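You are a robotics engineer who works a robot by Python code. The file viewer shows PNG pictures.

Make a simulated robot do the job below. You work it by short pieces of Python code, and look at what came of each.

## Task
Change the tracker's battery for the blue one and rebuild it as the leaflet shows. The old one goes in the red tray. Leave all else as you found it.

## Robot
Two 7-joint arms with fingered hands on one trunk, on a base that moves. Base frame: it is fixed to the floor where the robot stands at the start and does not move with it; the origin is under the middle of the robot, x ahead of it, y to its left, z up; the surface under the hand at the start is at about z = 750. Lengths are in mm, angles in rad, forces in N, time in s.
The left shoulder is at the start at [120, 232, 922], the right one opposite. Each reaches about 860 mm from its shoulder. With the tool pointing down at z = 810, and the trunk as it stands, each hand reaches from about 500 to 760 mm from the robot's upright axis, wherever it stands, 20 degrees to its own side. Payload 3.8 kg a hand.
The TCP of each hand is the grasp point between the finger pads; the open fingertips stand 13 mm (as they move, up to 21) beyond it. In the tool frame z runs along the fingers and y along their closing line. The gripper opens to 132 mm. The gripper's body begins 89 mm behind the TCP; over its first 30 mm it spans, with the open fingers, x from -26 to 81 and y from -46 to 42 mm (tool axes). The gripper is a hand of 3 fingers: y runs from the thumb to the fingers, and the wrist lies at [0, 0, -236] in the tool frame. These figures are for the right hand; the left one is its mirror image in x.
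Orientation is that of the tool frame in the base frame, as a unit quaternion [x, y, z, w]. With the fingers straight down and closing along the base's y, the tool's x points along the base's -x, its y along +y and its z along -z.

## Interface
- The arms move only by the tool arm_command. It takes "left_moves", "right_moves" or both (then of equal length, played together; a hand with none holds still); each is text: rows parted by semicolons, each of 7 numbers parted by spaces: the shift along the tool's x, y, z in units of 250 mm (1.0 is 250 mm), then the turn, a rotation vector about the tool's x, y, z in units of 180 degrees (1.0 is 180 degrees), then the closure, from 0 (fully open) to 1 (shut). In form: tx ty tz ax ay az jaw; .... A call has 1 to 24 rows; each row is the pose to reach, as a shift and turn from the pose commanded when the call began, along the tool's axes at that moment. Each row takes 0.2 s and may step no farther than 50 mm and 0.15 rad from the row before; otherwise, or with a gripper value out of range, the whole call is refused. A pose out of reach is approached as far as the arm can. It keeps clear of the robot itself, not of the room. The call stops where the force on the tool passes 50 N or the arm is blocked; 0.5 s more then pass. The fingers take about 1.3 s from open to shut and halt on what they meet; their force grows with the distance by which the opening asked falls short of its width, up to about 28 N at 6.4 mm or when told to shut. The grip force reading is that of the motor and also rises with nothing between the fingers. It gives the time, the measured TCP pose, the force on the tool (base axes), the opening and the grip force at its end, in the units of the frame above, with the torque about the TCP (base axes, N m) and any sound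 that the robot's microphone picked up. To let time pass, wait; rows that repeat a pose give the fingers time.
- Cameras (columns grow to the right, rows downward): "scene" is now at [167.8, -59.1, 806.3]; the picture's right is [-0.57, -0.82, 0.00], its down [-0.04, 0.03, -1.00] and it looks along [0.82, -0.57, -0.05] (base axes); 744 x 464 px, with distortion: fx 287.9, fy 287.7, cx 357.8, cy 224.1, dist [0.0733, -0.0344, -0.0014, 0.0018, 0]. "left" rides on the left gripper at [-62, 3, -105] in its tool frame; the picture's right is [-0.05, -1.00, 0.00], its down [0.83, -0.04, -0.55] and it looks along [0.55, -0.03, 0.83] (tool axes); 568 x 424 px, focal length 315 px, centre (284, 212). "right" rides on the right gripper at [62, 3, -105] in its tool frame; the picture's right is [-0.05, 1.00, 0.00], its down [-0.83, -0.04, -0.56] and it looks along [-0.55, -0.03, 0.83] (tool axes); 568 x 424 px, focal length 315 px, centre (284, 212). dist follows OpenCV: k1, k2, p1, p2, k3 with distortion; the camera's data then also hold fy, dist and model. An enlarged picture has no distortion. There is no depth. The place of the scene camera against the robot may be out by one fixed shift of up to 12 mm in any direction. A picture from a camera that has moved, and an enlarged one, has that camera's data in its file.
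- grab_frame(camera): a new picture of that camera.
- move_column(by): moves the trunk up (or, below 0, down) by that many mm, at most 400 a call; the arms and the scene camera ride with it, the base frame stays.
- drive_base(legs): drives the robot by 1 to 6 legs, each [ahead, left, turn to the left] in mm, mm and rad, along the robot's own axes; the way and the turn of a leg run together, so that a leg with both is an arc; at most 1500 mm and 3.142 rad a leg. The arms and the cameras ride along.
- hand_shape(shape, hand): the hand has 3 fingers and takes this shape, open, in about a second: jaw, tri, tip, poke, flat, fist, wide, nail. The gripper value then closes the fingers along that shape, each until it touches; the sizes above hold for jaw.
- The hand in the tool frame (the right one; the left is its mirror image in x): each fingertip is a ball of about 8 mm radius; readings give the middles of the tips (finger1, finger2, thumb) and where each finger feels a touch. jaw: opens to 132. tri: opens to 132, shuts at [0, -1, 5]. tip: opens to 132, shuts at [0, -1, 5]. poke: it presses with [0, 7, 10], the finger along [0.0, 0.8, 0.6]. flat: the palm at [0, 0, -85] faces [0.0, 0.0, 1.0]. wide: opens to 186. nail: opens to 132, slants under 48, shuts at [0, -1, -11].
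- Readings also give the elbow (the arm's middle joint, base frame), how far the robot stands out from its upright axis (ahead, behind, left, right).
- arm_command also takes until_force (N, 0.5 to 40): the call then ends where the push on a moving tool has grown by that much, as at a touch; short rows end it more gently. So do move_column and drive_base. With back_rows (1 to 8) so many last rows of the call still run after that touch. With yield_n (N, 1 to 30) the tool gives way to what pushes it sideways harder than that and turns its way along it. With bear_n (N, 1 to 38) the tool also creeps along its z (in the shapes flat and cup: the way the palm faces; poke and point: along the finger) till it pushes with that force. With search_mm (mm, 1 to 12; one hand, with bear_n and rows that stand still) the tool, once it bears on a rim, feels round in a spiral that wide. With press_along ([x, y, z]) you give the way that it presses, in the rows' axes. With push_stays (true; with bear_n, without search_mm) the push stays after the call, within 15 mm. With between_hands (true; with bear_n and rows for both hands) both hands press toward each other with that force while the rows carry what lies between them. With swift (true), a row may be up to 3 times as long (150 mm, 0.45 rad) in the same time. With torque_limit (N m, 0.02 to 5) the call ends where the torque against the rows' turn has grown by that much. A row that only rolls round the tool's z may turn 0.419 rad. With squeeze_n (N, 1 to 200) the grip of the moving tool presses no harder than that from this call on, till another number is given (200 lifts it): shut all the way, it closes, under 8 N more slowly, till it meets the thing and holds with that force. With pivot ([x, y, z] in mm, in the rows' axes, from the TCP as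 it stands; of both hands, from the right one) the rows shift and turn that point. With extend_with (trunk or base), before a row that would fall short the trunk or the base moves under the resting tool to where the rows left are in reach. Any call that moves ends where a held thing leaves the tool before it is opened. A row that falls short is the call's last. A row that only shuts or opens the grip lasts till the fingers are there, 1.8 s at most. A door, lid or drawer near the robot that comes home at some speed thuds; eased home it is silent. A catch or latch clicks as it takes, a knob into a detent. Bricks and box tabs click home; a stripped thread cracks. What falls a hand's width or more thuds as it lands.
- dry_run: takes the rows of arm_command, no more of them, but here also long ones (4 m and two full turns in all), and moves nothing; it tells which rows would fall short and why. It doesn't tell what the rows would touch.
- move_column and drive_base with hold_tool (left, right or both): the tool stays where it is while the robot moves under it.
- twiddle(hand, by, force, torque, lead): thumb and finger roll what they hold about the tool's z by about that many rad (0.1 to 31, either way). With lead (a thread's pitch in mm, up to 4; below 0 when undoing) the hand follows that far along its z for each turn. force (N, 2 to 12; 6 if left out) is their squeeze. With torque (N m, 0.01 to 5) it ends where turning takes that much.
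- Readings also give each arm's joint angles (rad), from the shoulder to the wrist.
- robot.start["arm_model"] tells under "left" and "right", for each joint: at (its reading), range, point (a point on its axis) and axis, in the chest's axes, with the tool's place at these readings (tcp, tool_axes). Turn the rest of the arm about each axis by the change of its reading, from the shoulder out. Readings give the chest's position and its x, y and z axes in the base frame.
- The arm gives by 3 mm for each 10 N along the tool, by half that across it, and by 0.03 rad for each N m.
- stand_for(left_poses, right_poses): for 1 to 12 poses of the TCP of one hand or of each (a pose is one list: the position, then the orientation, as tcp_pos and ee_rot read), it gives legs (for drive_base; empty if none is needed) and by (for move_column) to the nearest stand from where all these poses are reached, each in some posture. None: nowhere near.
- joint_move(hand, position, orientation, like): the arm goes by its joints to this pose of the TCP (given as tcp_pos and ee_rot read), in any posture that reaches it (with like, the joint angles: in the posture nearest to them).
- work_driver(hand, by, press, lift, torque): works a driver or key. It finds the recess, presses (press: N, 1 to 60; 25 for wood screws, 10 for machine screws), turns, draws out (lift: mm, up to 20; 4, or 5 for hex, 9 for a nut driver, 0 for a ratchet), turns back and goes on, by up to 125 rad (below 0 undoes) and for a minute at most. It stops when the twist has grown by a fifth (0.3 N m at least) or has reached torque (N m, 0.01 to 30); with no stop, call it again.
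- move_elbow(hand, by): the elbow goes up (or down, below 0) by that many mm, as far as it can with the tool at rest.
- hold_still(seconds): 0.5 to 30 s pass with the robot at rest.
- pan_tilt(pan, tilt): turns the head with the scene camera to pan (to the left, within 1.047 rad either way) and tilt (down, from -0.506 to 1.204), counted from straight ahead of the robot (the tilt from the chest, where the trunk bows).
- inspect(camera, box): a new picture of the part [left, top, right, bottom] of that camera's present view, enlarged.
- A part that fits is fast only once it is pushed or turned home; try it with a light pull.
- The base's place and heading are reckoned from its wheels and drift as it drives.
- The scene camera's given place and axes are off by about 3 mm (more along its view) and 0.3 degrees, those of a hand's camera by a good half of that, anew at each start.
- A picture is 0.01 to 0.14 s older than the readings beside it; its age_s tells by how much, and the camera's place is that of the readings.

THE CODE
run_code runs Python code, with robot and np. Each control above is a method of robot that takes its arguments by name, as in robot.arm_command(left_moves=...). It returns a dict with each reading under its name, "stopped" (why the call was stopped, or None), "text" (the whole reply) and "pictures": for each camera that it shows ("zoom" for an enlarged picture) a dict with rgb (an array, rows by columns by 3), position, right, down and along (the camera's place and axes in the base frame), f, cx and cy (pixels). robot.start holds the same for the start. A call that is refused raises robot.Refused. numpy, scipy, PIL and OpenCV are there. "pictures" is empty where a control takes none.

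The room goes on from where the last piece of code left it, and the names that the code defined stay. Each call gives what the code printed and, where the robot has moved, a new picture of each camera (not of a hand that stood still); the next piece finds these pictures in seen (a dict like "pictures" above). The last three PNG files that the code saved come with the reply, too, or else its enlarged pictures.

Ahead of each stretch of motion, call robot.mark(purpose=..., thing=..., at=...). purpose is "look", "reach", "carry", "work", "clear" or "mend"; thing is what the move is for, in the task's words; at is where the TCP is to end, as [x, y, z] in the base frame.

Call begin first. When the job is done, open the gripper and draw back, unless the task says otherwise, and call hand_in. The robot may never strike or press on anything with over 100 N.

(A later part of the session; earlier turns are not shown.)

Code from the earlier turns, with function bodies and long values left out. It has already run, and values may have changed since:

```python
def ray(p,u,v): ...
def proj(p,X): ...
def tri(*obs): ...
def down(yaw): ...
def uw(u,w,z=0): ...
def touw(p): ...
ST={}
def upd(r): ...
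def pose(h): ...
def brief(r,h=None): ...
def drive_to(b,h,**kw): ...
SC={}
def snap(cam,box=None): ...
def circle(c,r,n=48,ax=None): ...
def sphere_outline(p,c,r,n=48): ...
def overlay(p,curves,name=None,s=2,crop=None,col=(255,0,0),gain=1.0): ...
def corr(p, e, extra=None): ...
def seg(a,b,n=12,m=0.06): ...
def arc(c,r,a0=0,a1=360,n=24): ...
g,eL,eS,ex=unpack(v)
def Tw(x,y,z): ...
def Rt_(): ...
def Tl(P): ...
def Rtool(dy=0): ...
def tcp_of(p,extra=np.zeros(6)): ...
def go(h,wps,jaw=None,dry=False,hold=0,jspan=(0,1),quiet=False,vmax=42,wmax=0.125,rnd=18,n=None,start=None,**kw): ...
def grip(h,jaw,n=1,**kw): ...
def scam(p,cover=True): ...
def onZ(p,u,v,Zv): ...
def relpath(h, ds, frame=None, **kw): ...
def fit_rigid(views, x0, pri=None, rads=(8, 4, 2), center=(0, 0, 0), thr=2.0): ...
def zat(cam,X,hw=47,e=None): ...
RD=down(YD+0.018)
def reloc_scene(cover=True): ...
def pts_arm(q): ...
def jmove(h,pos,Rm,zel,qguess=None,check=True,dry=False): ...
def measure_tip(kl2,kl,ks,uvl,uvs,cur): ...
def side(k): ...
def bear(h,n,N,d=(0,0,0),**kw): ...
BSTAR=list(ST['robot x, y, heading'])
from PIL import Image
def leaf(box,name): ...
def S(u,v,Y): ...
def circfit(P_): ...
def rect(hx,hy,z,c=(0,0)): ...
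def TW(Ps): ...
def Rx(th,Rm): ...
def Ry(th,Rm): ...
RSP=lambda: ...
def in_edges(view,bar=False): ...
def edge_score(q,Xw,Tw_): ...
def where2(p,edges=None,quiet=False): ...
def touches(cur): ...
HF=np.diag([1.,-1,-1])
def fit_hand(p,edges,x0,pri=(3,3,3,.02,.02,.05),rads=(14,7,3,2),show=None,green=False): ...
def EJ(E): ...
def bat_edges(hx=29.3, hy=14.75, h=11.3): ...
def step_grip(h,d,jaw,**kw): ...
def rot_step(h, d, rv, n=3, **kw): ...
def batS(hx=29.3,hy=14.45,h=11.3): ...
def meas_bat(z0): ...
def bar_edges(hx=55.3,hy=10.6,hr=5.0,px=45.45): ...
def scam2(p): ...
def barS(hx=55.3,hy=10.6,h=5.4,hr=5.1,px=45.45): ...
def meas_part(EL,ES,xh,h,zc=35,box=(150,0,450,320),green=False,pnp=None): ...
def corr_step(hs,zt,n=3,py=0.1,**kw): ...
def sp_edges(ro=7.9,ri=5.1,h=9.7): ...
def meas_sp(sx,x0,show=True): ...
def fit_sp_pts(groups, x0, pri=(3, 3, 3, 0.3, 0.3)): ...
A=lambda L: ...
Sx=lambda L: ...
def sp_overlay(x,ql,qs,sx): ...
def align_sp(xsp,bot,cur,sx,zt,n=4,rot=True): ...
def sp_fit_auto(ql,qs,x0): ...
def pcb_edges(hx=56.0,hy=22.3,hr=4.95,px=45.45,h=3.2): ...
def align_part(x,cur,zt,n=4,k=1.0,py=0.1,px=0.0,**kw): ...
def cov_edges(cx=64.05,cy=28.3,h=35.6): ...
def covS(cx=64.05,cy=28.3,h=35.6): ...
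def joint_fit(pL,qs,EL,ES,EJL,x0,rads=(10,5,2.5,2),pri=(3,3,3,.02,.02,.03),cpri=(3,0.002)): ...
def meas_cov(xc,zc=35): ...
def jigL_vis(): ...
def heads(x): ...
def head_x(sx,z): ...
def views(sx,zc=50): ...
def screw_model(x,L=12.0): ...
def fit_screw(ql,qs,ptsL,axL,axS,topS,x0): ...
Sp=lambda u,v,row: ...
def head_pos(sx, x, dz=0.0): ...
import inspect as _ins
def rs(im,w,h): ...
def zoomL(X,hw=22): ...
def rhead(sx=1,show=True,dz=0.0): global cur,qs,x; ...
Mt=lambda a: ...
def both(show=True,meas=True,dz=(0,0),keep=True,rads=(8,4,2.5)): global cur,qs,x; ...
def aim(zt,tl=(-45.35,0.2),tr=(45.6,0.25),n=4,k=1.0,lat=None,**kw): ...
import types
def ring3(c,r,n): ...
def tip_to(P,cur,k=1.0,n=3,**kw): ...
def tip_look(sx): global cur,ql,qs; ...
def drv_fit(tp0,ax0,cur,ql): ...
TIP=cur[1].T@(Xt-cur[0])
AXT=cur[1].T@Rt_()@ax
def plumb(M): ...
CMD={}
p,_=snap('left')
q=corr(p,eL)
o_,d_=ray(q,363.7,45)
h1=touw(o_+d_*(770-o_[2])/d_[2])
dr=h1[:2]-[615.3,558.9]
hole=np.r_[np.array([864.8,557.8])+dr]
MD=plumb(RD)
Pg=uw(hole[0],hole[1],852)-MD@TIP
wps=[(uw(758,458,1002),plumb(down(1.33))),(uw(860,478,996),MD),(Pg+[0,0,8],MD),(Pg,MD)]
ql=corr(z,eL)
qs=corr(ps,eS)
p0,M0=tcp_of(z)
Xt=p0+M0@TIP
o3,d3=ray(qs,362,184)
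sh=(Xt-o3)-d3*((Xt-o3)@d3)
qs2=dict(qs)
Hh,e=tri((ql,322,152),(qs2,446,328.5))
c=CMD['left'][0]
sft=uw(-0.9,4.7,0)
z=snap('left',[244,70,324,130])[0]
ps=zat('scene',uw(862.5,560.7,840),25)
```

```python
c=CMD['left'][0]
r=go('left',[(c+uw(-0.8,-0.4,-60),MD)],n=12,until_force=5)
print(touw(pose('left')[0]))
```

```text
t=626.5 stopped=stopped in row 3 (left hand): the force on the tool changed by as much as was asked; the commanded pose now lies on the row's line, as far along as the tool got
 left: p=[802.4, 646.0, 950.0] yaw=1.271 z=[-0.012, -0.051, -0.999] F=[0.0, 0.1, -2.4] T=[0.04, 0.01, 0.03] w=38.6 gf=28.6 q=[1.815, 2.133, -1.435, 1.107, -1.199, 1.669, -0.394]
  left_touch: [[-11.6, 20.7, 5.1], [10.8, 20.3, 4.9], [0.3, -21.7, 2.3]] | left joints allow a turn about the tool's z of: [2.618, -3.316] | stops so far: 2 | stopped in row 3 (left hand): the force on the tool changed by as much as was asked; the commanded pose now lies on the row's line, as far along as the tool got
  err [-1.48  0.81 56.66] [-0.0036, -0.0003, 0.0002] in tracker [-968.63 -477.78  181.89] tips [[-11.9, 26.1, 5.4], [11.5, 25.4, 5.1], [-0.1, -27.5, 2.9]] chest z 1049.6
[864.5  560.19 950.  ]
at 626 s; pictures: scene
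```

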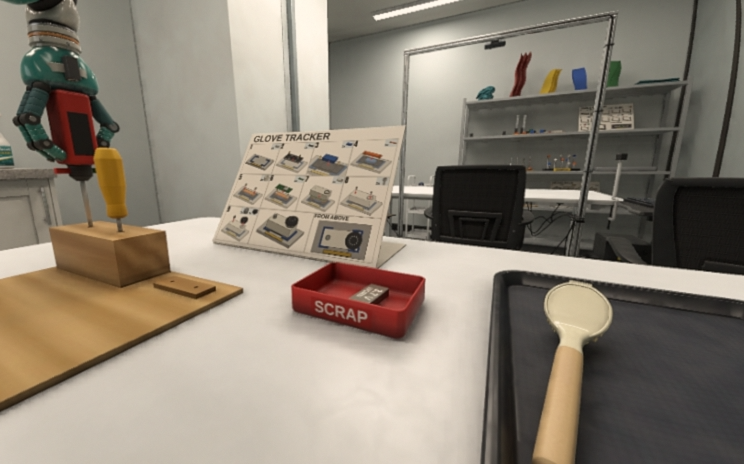

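```python
z=snap('left',[264,85,304,115])[0]; ps=zat('scene',uw(862.5,560.7,838),14)
Image.fromarray(np.hstack([np.clip(z['rgb']*1.5,0,255).astype('u1'),ps['rgb'][:424]])).save('v.png')
ql=corr(z,eL); p0,M0=tcp_of(z); print(touw(p0+M0@TIP), M0@AXT)
```

```text
[862.74 559.87 822.  ] [-0.  0.  1.]
at 626 s; pictures: v.png
```

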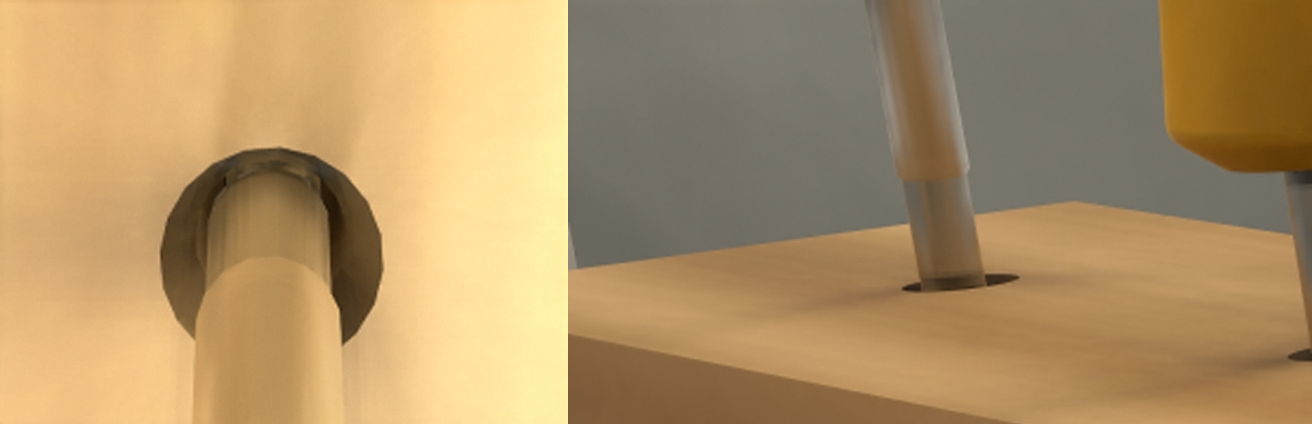

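```python
steps=[uw(-1.1,0.2,0.3)]+[uw(-1.1,0.2,-s) for s in (2,5,10,15,20,25,30,35,40,45,50,54,57)]
r=relpath('left',steps,frame=np.eye(3),until_force=6)
print(touw(pose('left')[0]))
```

```text
t=630.1 stopped=stopped in row 14 (left hand): the force on the tool changed by as much as was asked; the commanded pose now lies on the row's line, as far along as the tool got
 left: p=[802.3, 644.7, 895.6] yaw=1.270 z=[-0.01, -0.05, -0.999] F=[-0.1, -0.6, -1.6] T=[0.02, 0.01, 0.0] w=38.6 gf=27.8 q=[1.758, 2.14, -1.573, 1.187, -1.105, 1.484, -0.394]
  left_touch: [[-12.2, 20.2, 4.8], [11.1, 20.4, 5.3], [0.4, -21.1, 2.8]] | left joints allow a turn about the tool's z of: [2.618, -3.316] | stops so far: 2 | stopped in row 14 (left hand): the force on the tool changed by as much as was asked; the commanded pose now lies on the row's line, as far along as the tool got
  in tracker [-967.47 -477.18  127.49]
[863.23 560.5  895.6 ]
at 630 s; pictures: scene, left
```

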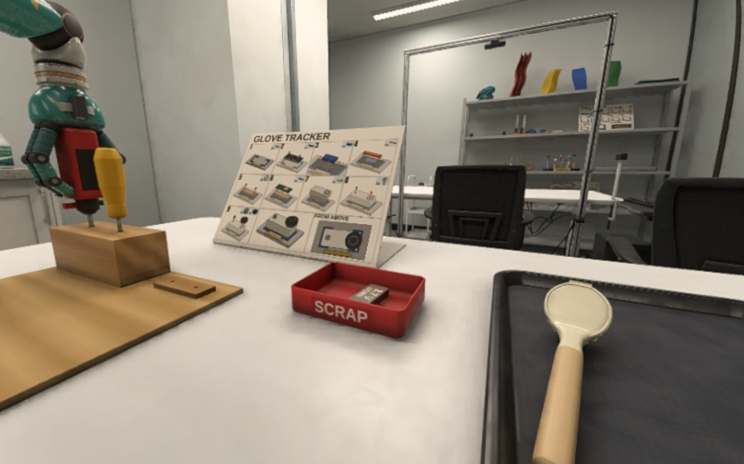

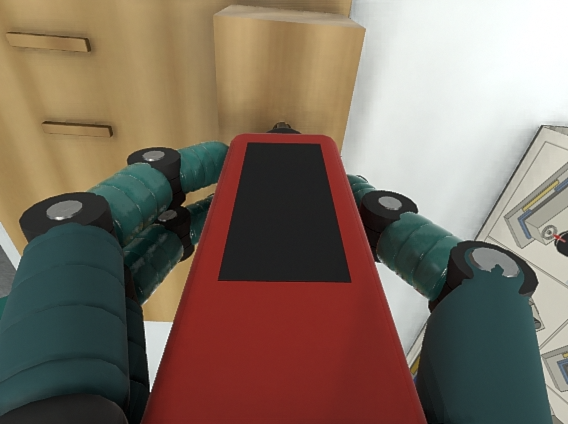

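```python
robot.mark(purpose='clear',thing='power driver',at=uw(600,492,1005).tolist())
r=grip('left',0.52)
p0,M0=pose('left')
r=go('left',[(np.r_[p0[:2],1018],RD),(uw(850,490,1020),RD),(uw(755,465,1012),down(1.33)),(uw(600,492,1005),down(1.45))],rnd=8,jaw=0.6,jspan=(0.5,1))
ps=snap('scene',[30,115,180,300])[0]; Image.fromarray(ps['rgb']).save('v.png')
```

```text
t=631.3 stopped=None
 left: p=[801.9, 643.4, 895.3] yaw=1.270 z=[-0.01, -0.05, -0.999] F=[-0.1, 0.3, 0.8] T=[-0.02, 0.0, 0.01] w=62.6 gf=0.0 q=[1.758, 2.14, -1.571, 1.19, -1.107, 1.484, -0.391]
  left joints allow a turn about the tool's z of: [2.618, -3.316] | stops so far: 2
  tips [[-12.0, 39.8, 5.4], [12.2, 38.4, 5.0], [0.4, -39.8, 3.7]]
t=634.6 stopped=None
 left: p=[656.9, 415.2, 1003.9] yaw=1.452 z=[0.0, 0.006, -1.0] F=[0.7, 0.7, -0.3] T=[0.03, 0.01, -0.02] w=52.0 gf=0.1 q=[1.803, 2.346, -0.962, 2.136, -1.011, 1.738, 0.723]
  left joints allow a turn about the tool's z of: [3.84, -2.443] | stops so far: 2
  err [ 1.97 -0.89 -1.1 ] [0.0056, -0.0003, 0.002] in tracker [-695.8  -479.19  235.79] tips [[-11.8, 34.8, 5.5], [12.3, 33.5, 5.0], [-0.2, -35.5, 4.4]] chest z 1049.0
at 635 s; pictures: scene, left, v.png
```

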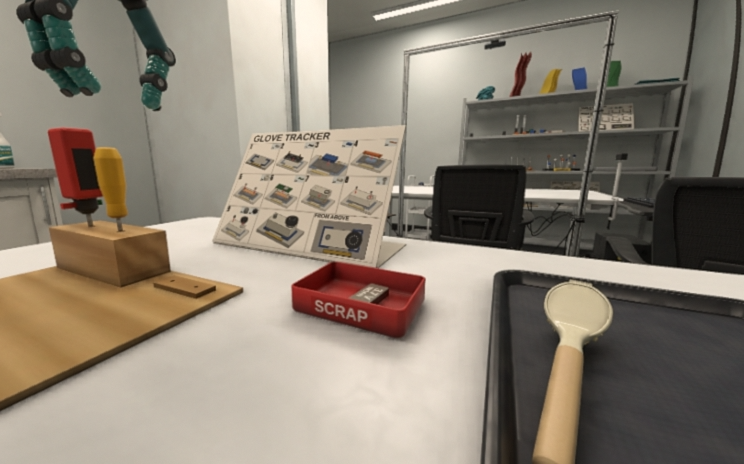

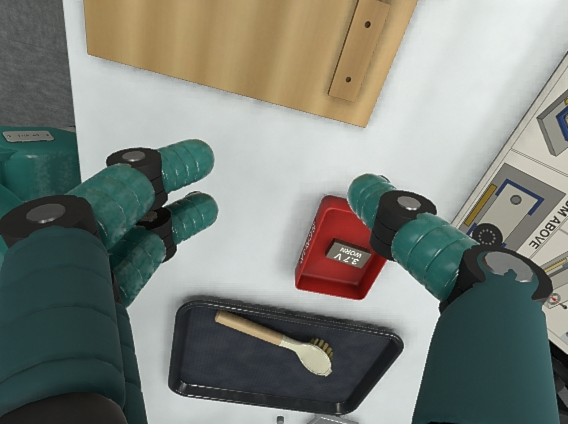

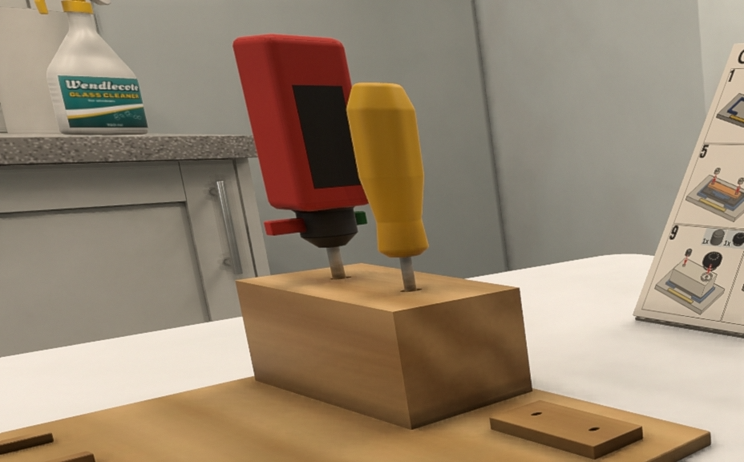

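```python
robot.mark(purpose='reach',thing='grey cap',at=Tw(-23,-121,-2).tolist())
r=drive_to(BSTAR[:2],BSTAR[2]); CMD={}; brief(r)
r=upd(robot.pan_tilt(pan=0.39,tilt=0.3))
p=reloc_scene(True)
SC['a']=zat('scene',Tw(0,0,35),58); scam(SC['a'])
a=zat('scene',Tw(-23,-121,-8),12); b=zat('scene',Tw(154,-105,0),30)
Image.fromarray(np.hstack([a['rgb'],b['rgb']])).save('v.png')
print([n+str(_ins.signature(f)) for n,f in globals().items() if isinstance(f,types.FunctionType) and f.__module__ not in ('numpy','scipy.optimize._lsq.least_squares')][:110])
```

```text
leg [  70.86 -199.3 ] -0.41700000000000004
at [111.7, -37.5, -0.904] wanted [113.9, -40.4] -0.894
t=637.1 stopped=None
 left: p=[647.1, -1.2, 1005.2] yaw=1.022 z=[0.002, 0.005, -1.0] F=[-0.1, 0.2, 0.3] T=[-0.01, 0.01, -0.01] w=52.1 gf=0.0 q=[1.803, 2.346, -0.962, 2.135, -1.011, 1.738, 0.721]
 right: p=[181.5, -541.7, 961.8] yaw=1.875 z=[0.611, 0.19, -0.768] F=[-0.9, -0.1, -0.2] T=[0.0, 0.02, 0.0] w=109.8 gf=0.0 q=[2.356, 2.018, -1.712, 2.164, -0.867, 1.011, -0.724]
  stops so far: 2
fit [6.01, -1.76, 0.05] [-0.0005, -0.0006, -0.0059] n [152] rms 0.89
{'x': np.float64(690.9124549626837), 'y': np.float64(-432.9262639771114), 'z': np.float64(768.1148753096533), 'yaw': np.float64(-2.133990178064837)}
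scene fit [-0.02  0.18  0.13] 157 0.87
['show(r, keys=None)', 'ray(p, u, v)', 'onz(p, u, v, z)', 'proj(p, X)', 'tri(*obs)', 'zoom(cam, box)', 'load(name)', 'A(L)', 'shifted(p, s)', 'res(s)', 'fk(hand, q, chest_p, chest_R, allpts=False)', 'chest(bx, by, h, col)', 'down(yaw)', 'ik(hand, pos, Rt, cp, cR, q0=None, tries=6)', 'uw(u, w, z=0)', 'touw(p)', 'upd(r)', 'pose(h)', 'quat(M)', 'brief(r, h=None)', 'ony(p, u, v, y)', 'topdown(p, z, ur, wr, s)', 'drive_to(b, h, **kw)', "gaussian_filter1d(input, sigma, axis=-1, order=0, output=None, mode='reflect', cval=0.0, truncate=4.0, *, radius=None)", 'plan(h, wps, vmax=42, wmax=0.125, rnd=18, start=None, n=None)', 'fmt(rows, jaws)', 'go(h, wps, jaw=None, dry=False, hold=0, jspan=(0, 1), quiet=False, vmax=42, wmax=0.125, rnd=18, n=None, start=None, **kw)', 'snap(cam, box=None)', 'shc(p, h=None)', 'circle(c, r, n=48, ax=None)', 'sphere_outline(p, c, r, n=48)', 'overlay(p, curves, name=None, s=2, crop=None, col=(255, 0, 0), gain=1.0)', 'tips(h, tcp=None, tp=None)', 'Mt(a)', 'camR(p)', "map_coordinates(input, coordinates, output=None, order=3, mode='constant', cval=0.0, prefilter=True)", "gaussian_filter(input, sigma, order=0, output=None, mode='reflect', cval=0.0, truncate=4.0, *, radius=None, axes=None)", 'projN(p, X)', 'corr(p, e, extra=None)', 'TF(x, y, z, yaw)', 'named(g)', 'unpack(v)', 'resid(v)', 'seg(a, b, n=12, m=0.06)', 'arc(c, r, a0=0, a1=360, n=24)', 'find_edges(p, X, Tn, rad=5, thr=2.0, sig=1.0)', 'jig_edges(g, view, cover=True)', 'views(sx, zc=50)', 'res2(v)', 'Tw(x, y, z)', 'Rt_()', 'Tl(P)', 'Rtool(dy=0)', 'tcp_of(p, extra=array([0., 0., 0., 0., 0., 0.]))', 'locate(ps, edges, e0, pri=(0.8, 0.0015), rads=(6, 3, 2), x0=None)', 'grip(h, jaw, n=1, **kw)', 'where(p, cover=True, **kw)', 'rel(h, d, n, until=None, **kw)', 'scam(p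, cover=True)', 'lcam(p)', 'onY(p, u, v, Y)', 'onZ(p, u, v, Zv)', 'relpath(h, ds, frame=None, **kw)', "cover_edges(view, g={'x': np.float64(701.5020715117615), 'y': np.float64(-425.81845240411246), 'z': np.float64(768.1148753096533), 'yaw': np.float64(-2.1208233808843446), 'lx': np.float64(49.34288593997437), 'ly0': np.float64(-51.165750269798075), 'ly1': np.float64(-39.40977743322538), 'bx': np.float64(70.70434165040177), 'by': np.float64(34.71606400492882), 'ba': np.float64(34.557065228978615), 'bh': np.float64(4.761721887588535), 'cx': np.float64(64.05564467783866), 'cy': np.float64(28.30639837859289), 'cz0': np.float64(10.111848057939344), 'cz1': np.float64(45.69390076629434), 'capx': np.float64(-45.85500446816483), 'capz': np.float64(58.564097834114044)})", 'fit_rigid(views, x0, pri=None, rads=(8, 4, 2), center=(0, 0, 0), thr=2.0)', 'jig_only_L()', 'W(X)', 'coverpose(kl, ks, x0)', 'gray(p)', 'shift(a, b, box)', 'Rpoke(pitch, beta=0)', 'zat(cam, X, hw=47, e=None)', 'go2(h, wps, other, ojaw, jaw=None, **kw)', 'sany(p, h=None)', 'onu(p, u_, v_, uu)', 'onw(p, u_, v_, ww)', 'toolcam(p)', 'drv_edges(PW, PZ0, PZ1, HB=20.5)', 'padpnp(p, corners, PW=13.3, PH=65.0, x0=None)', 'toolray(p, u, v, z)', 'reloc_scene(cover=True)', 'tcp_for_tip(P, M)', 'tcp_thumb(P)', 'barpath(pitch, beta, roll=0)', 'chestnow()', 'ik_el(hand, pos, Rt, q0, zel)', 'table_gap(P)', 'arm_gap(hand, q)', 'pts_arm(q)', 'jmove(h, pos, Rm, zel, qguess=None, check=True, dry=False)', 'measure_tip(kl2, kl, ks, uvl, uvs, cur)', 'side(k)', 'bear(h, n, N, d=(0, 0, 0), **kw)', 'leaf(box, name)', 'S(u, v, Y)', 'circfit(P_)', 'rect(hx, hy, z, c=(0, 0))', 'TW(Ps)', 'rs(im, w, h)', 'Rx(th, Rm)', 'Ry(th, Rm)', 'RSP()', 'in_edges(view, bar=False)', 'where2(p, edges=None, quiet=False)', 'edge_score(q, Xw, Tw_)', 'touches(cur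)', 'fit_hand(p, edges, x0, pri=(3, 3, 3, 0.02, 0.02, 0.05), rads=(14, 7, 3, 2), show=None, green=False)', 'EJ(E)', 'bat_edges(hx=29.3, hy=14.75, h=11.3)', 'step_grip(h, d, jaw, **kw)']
at 638 s; pictures: scene, right, left, ov.png, v.png
```

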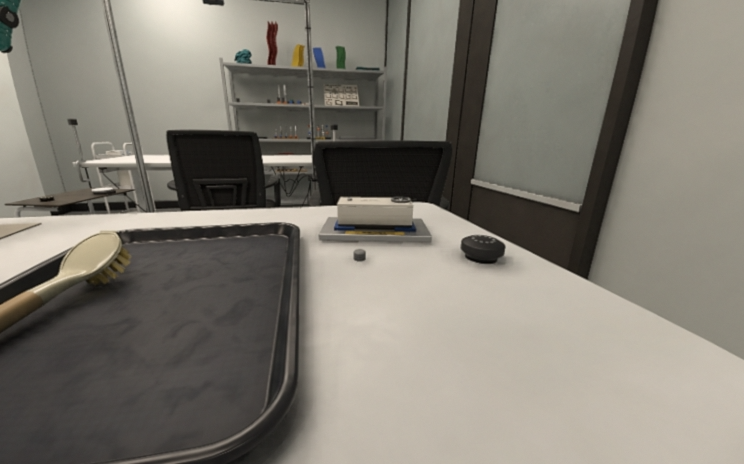

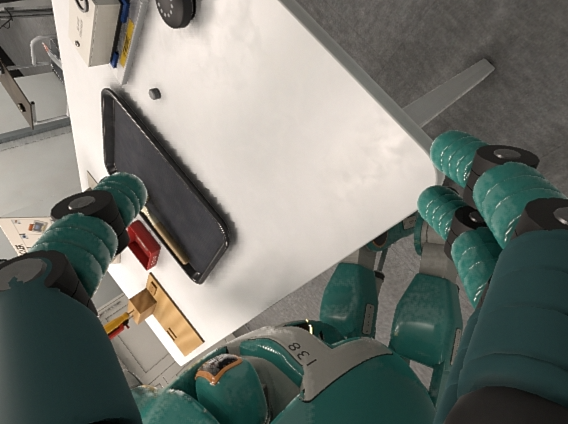

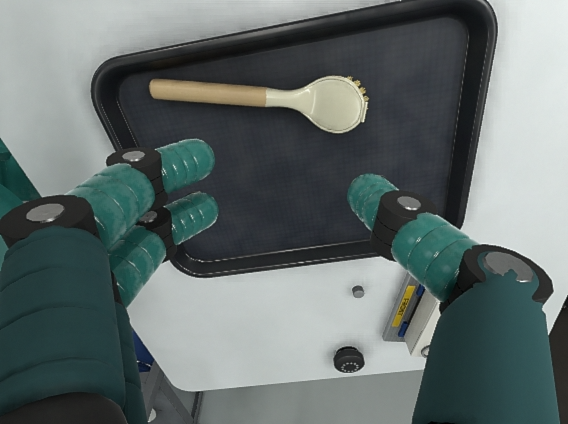

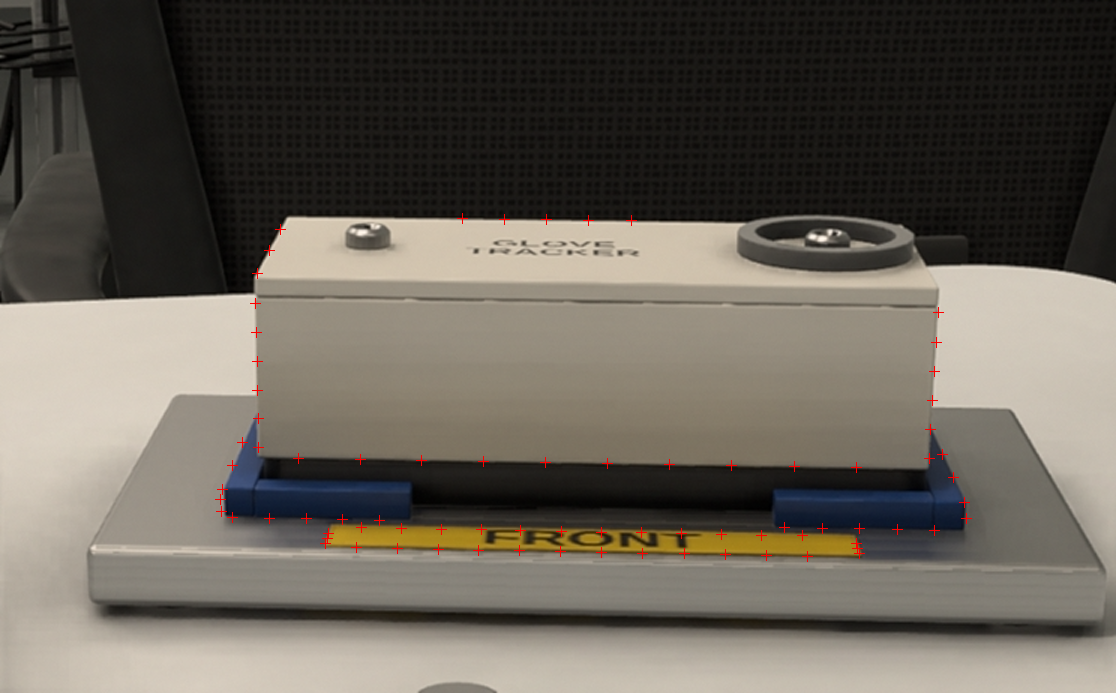

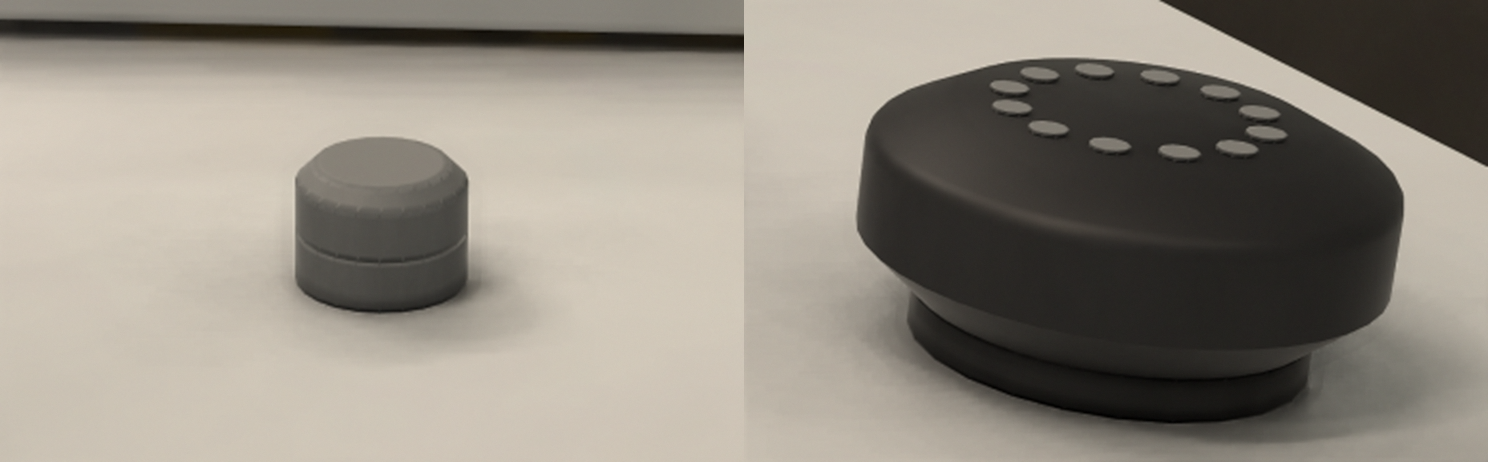

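```python
qa=corr(a,eS,SC['a']['x']); qb=corr(b,eS,SC['a']['x'])
def capS(r=8.5,h=12.85,rt=6.4): return EJ([seg((s*r,0,1.2),(s*r,0,9.5),7) for s in (-1,1)]+[arc((0,0,0.0),r,205,335,n=10),arc((0,0,h),rt,30,150,n=8)])
yc,W=fit_rigid([(qa,capS())],[-23,-121,-15.1,0,0,0],pri=[3,3,0.2,1e-4,1e-4,1e-4],rads=(16,8,4,2))
overlay(qa,[W(circle((0,0,0),8.5)),W(circle((0,0,10.8),8.5)),W(circle((0,0,12.85),6.4))],'l.png',s=2)
CAP=yc[:3].copy()
Pg=Tw(CAP[0],CAP[1]+2.1,22)
p0,M0=pose('left')
r=go('left',[(Tw(-120,-150,130),Rtool(0)),(Pg+[0,0,30],Rtool(0)),(Pg,Rtool(0))],jaw=0.74)
z=snap('left',[200,90,400,240])[0]; ps=zat('scene',Tw(CAP[0],CAP[1],5),24)
Image.fromarray(np.hstack([z['rgb'],ps['rgb'][:424]])).save('v.png')
```

```text
fit [-22.35, -118.37, -15.04] [0.0, 0.0, 0.0] n [22] rms 1.07
t=641.5 stopped=None
 left: p=[606.9, -350.3, 789.6] yaw=1.008 z=[0.002, 0.001, -1.0] F=[-0.2, -0.7, -0.7] T=[-0.02, 0.03, 0.01] w=34.5 gf=0.1 q=[1.698, 1.091, -1.101, 1.676, -1.649, 1.587, 1.302]
  left joints allow a turn about the tool's z of: [4.189, -1.745] | stops so far: 2
  err [ 2.36  1.65 -0.51] [0.001, -0.0018, 0.0002] in tracker [ -25.01 -115.15   21.49] tips [[-11.8, 26.0, 5.0], [12.2, 25.2, 5.5], [-0.2, -25.5, 3.9]] chest z 1050.7
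at 641 s; pictures: scene, left, l.png, v.png
```

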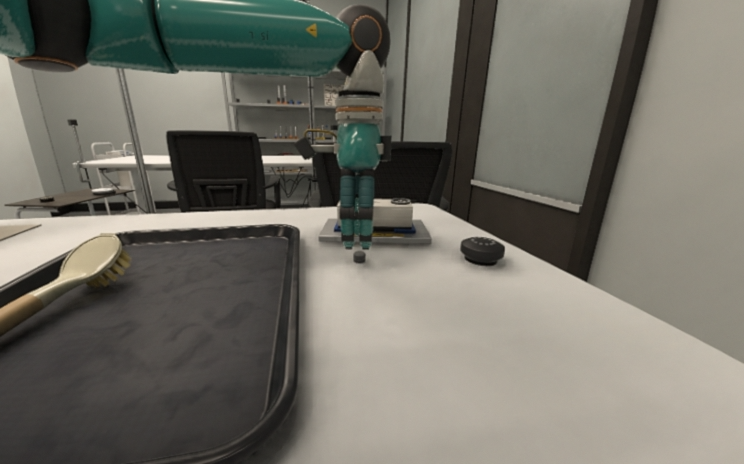

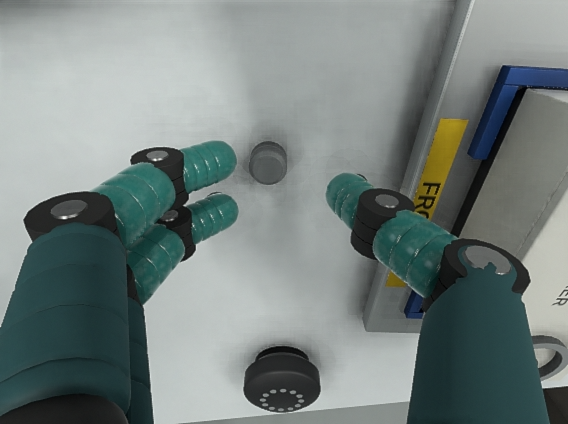

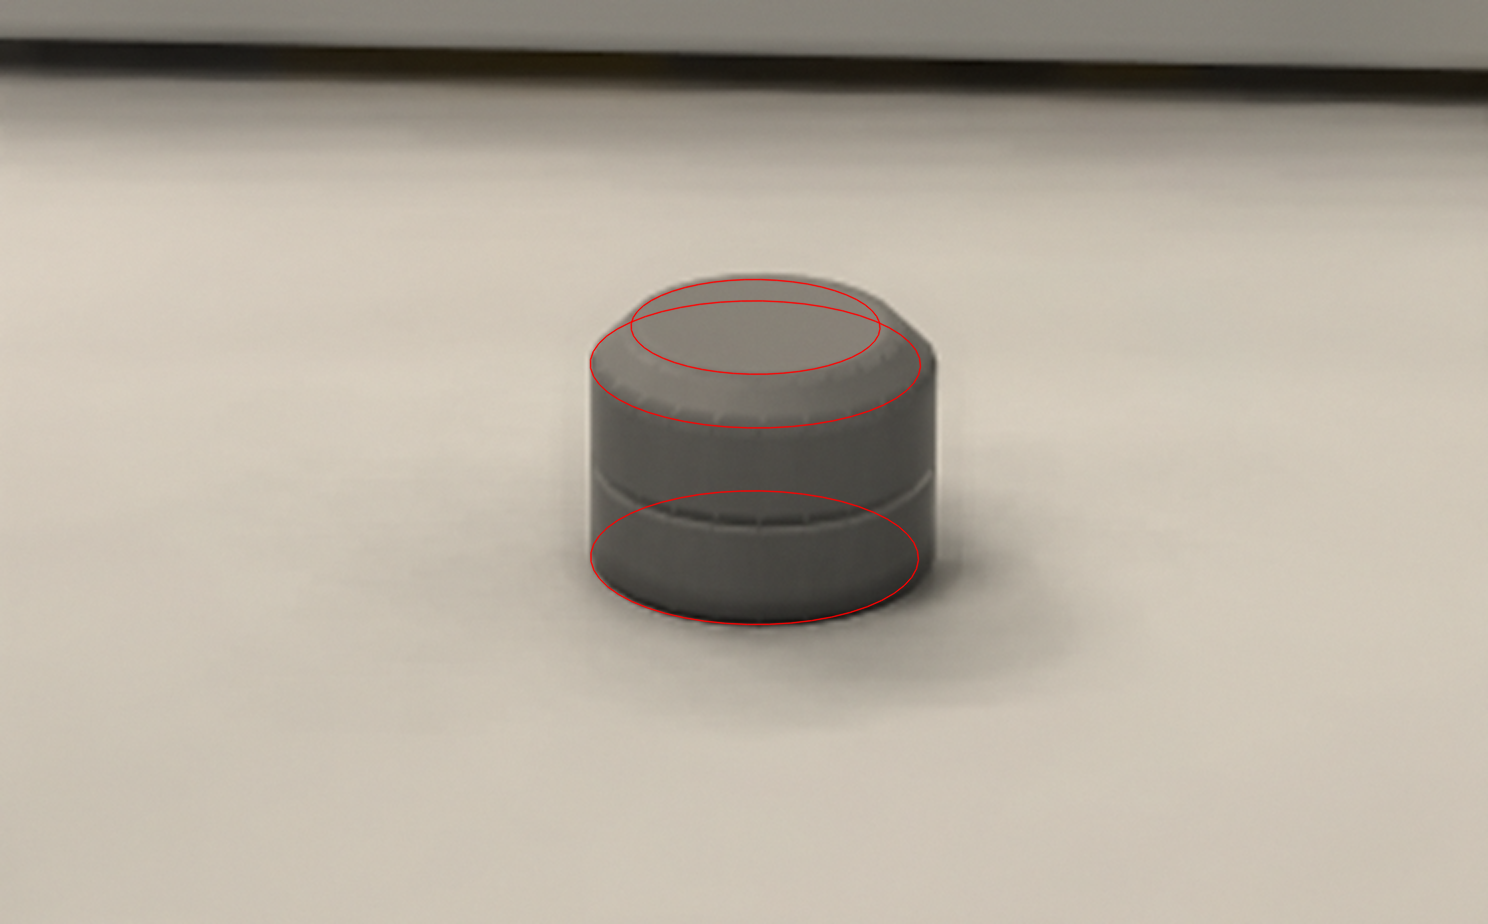

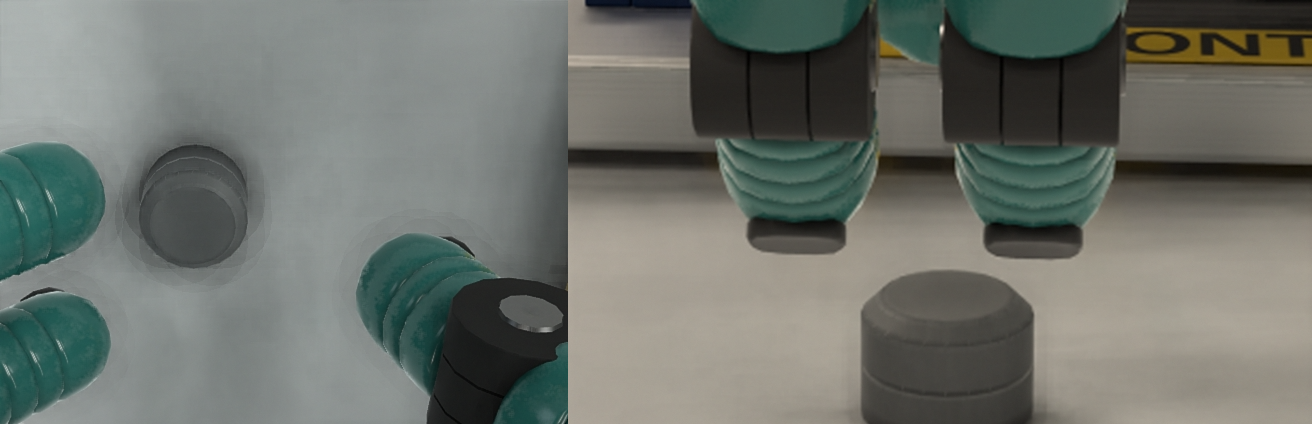

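```python
CR,CH,CRT=8.92,13.0,6.7
def capS(): return EJ([seg((s*CR,0,1.2),(s*CR,0,9.5),7) for s in (-1,1)]+[arc((0,0,0.0),CR,205,335,n=10),arc((0,0,CH),CRT,30,150,n=8)])
def capL(): return EJ([arc((0,0,0.0),CR,115,245,n=12),arc((0,0,11.0),CR,-80,80,n=14)])
yc,W=fit_rigid([(qa,capS())],[-21.9,-118.4,-15.1,0,0,0],pri=[3,3,0.2,1e-4,1e-4,1e-4],rads=(10,5,3)); print('scene',yc[:3])
ql=corr(z,eL); qs=corr(ps,eS,SC['a']['x'])
cur=tcp_of(z); print('cam-read tcp',Tl(cur[0]))
g0=onZ(ql,193,215,-4); print(g0)
yl,W=fit_rigid([(ql,capL())],[g0[0],g0[1],-15.1,0,0,0],pri=[3,3,0.01,1e-4,1e-4,1e-4],rads=(10,5,3))
TP=np.array(ST['left_fingertips']); tipsW=[cur[0]+cur[1]@t for t in TP]
A_=overlay(ql,[W(circle((0,0,0),CR)),W(circle((0,0,11),CR)),W(circle((0,0,CH),CRT))]+[sphere_outline(ql,t,8) for t in tipsW],None,s=1)
B_=overlay(qs,[W(circle((0,0,11),CR)),W(circle((0,0,CH),CRT))]+[sphere_outline(qs,t,8) for t in tipsW],None,s=1)
Image.fromarray(np.hstack([A_,B_[:424]])).save('v.png')
```

```text
fit [-21.95, -118.06, -15.08] [0.0, 0.0, 0.0] n [32] rms 0.27
scene [ -21.95 -118.06  -15.08]
cam-read tcp [ -25.43 -115.38   23.18]
[ -24.53 -121.72   -4.  ]
fit [-23.15, -121.66, -15.1] [0.0, -0.0, -0.0] n [26] rms 1.12
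at 641 s; pictures: v.png
```

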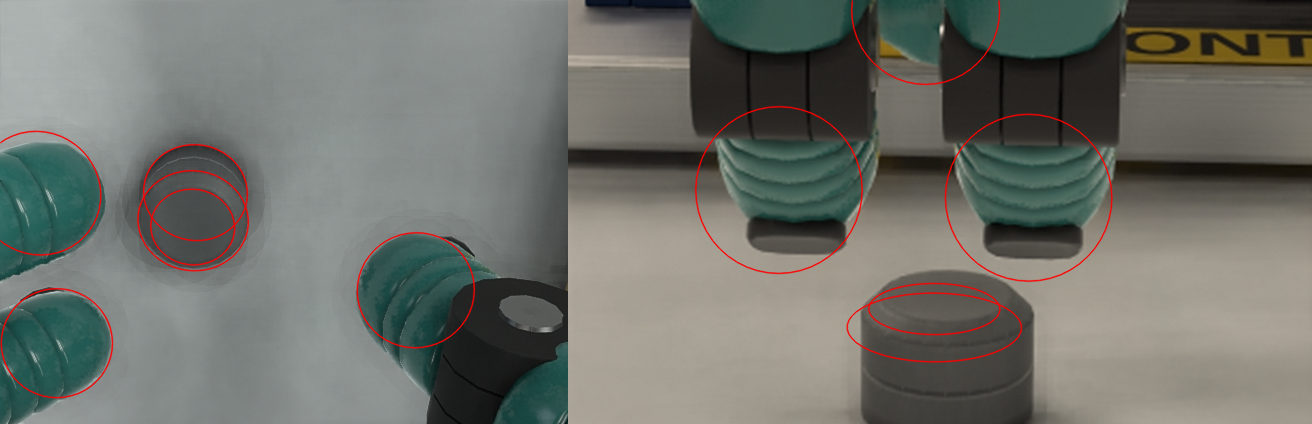

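```python
robot.mark(purpose='reach',thing='grey cap',at=Tw(-23,-119.4,-2).tolist())
r=go('left',[(CMD['left'][0]+Rt_()@np.array([2.2,-4.0,-10]),Rtool(0)),(CMD['left'][0]+Rt_()@np.array([2.2,-4.0,-23.4]),Rtool(0))],jaw=0.8,n=5,rnd=4,until_force=2.5)
z=snap('left',[200,110,400,260])[0]; ps=zat('scene',Tw(-22,-121,-6),24)
Image.fromarray(np.hstack([z['rgb'],ps['rgb'][:424]])).save('v.png')
xh=fit_hand(z,capL(),[0,-2,-14,0,0,0],pri=(3,3,0.3,1e-4,1e-4,1e-4))
```

```text
t=643.3 stopped=None
 left: p=[601.2, -350.7, 766.3] yaw=1.008 z=[0.003, -0.001, -1.0] F=[-0.2, 0.0, -0.4] T=[0.0, 0.01, 0.05] w=25.5 gf=0.0 q=[1.663, 1.072, -1.117, 1.677, -1.686, 1.548, 1.314]
  left joints allow a turn about the tool's z of: [4.189, -1.745] | stops so far: 2
  err [ 1.22  0.98 -0.41] [-0.0008, -0.0027, 0.0002] in tracker [ -21.63 -119.76   -1.81] tips [[-12.3, 21.3, 5.3], [11.7, 22.0, 5.5], [-0.2, -21.9, 3.6]] chest z 1050.7
in hand [-1.18, -2.29, -14.06] [-0.0, -0.0, 0.0] n 18 of 26 rms 0.78
at 643 s; pictures: scene, left, v.png
```

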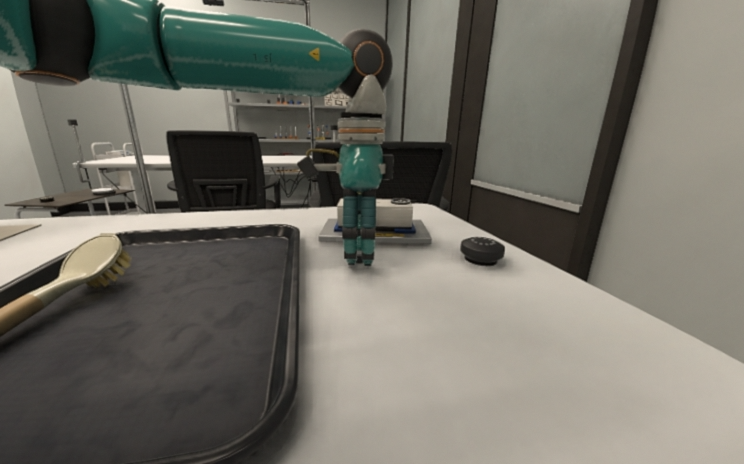

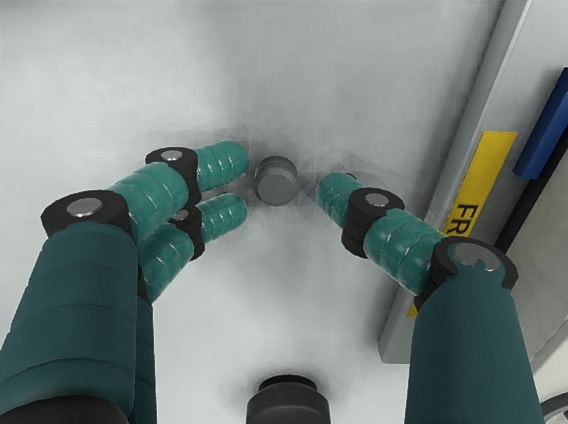

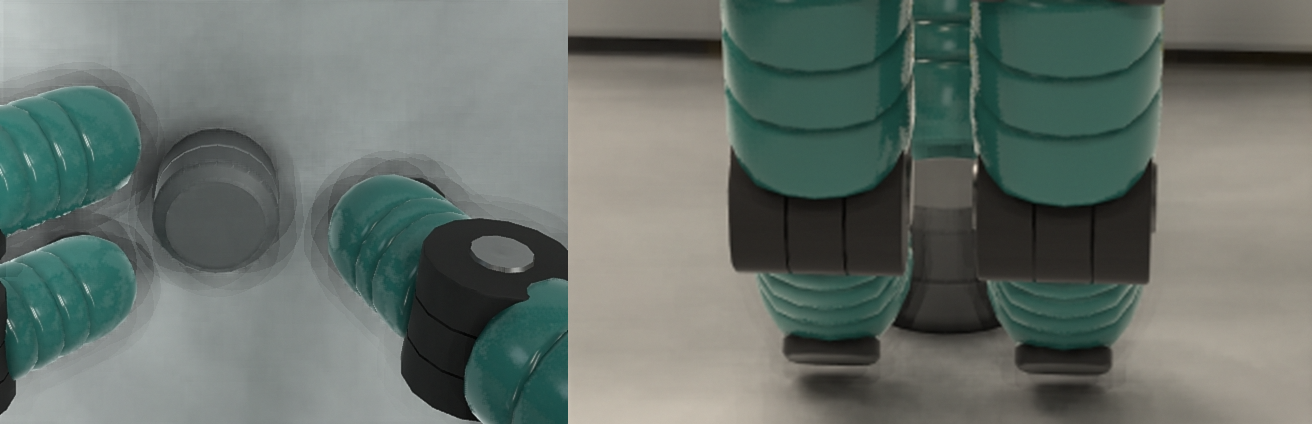

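```python
r=grip('left',1.0,n=2,squeeze_n=5)
robot.mark(purpose='carry',thing='grey cap',at=Tw(-45.3,2.3,60).tolist())
r=relpath('left',[(0,0,4),(0,0,12),(0,0,22)])
z=snap('left',[220,130,340,220])[0]; ps=zat('scene',Tw(-22,-121,12),20)
Image.fromarray(np.hstack([z['rgb'],ps['rgb'][:424]])).save('v.png')
xh=fit_hand(z,capL(),[0,-2,-14,0,0,0],pri=(3,3,0.5,0.03,0.03,1e-4),show='l.png')
```

```text
t=644.7 stopped=None
 left: p=[601.3, -350.6, 766.4] yaw=1.008 z=[0.002, 0.001, -1.0] F=[-0.3, -0.7, -0.8] T=[0.05, -0.01, -0.01] w=7.7 gf=3.9 q=[1.663, 1.072, -1.117, 1.677, -1.686, 1.548, 1.314]
  left_touch: [[-6.8, 6.8, 5.7], [6.4, 6.9, 5.9], [-0.6, -8.2, 4.8]] | left joints allow a turn about the tool's z of: [4.189, -1.745] | stops so far: 2
  tips [[-11.4, 11.0, 6.2], [11.9, 11.5, 6.4], [0.3, -15.2, 3.8]]
t=645.9 stopped=None
 left: p=[600.2, -350.6, 789.0] yaw=1.006 z=[0.001, 0.003, -1.0] F=[0.1, 0.9, 0.1] T=[-0.02, 0.0, -0.01] w=8.8 gf=4.5 q=[1.695, 1.084, -1.098, 1.688, -1.656, 1.587, 1.318]
  left_touch: [[-7.5, 6.5, 5.9], [7.1, 6.8, 5.3], [0.0, -8.1, 5.2]] | left joints allow a turn about the tool's z of: [4.189, -1.571] | stops so far: 2
  in tracker [ -21.18 -120.66   20.89]
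in hand [-0.19, -1.77, -14.08] [0.0171, 0.0011, -0.0] n 11 of 26 rms 1.08
at 646 s; pictures: scene, left, v.png, l.png
```

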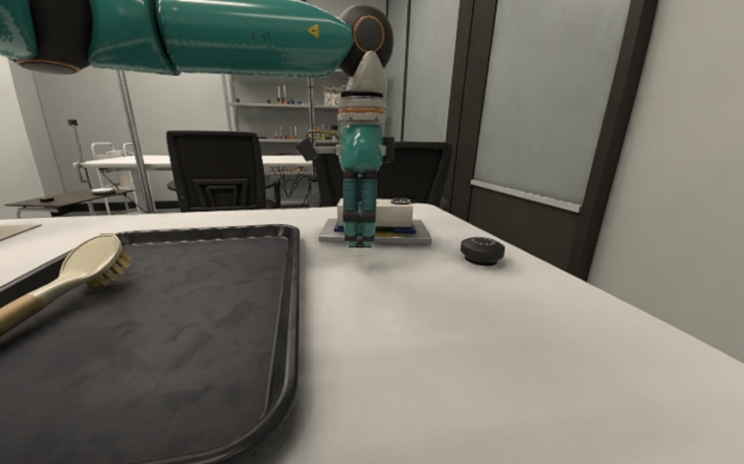

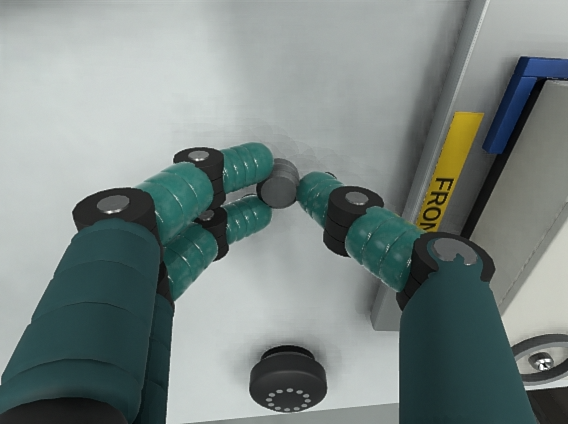

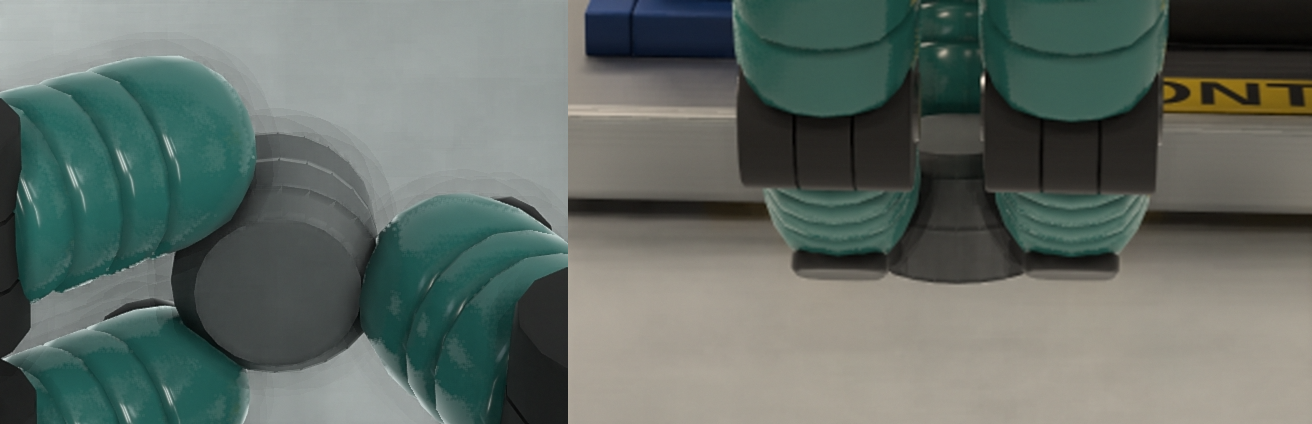

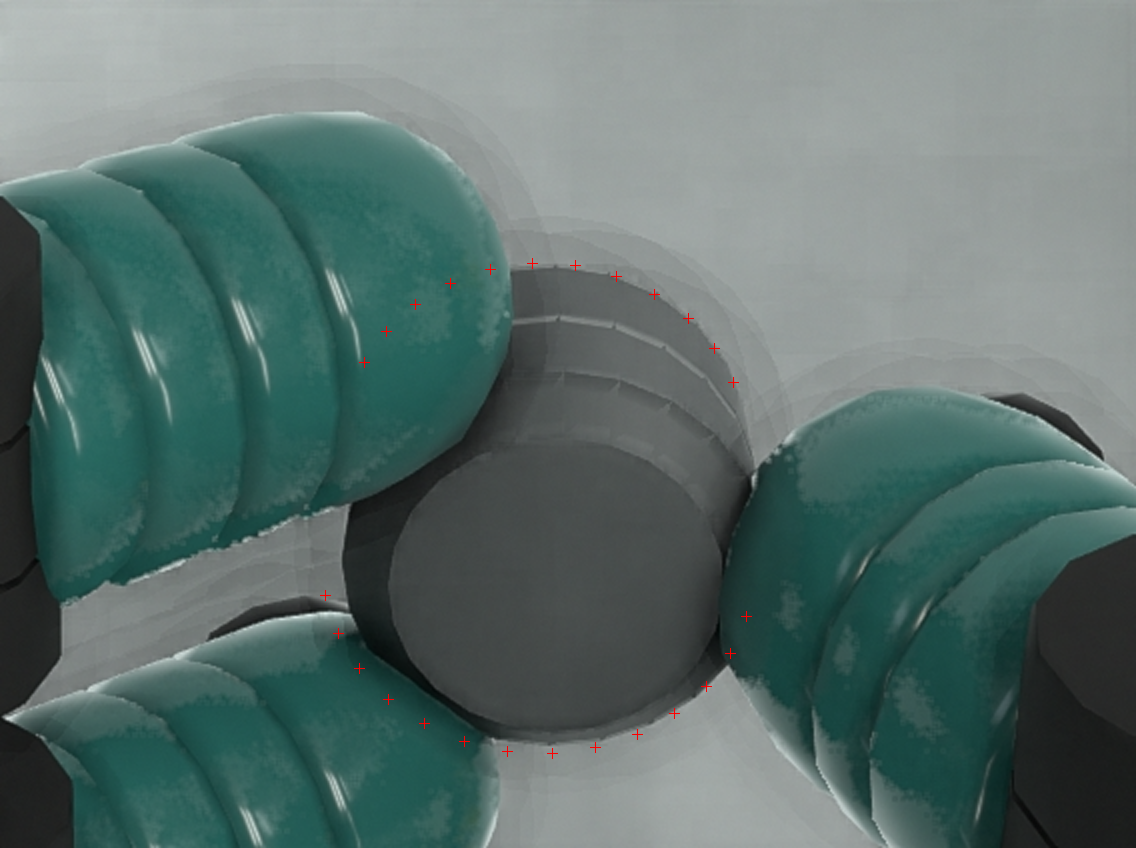

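```python
print(HF)
def capL2(): return EJ([arc((0,0,0.0),CR,110,182,n=10),arc((0,0,CH),CRT,-170,110,n=26),arc((0,0,10.9),CR,255,285,n=4),arc((0,0,10.9),CR,-8,45,n=8)])
xh=fit_hand(z,capL2(),[-0.3,-1.6,-14,0,0,0],pri=(3,3,1.0,0.05,0.05,1e-4),rads=(10,6,3,2),show='l.png'); print(xh)
```

```text
[[ 1.  0.  0.]
 [ 0. -1.  0.]
 [ 0.  0. -1.]]
in hand [0.15, -1.62, -14.0] [-0.029, -0.0635, -0.0] n 36 of 48 rms 0.82
[  0.15  -1.62 -14.    -0.03  -0.06  -0.  ]
at 646 s; pictures: l.png
```

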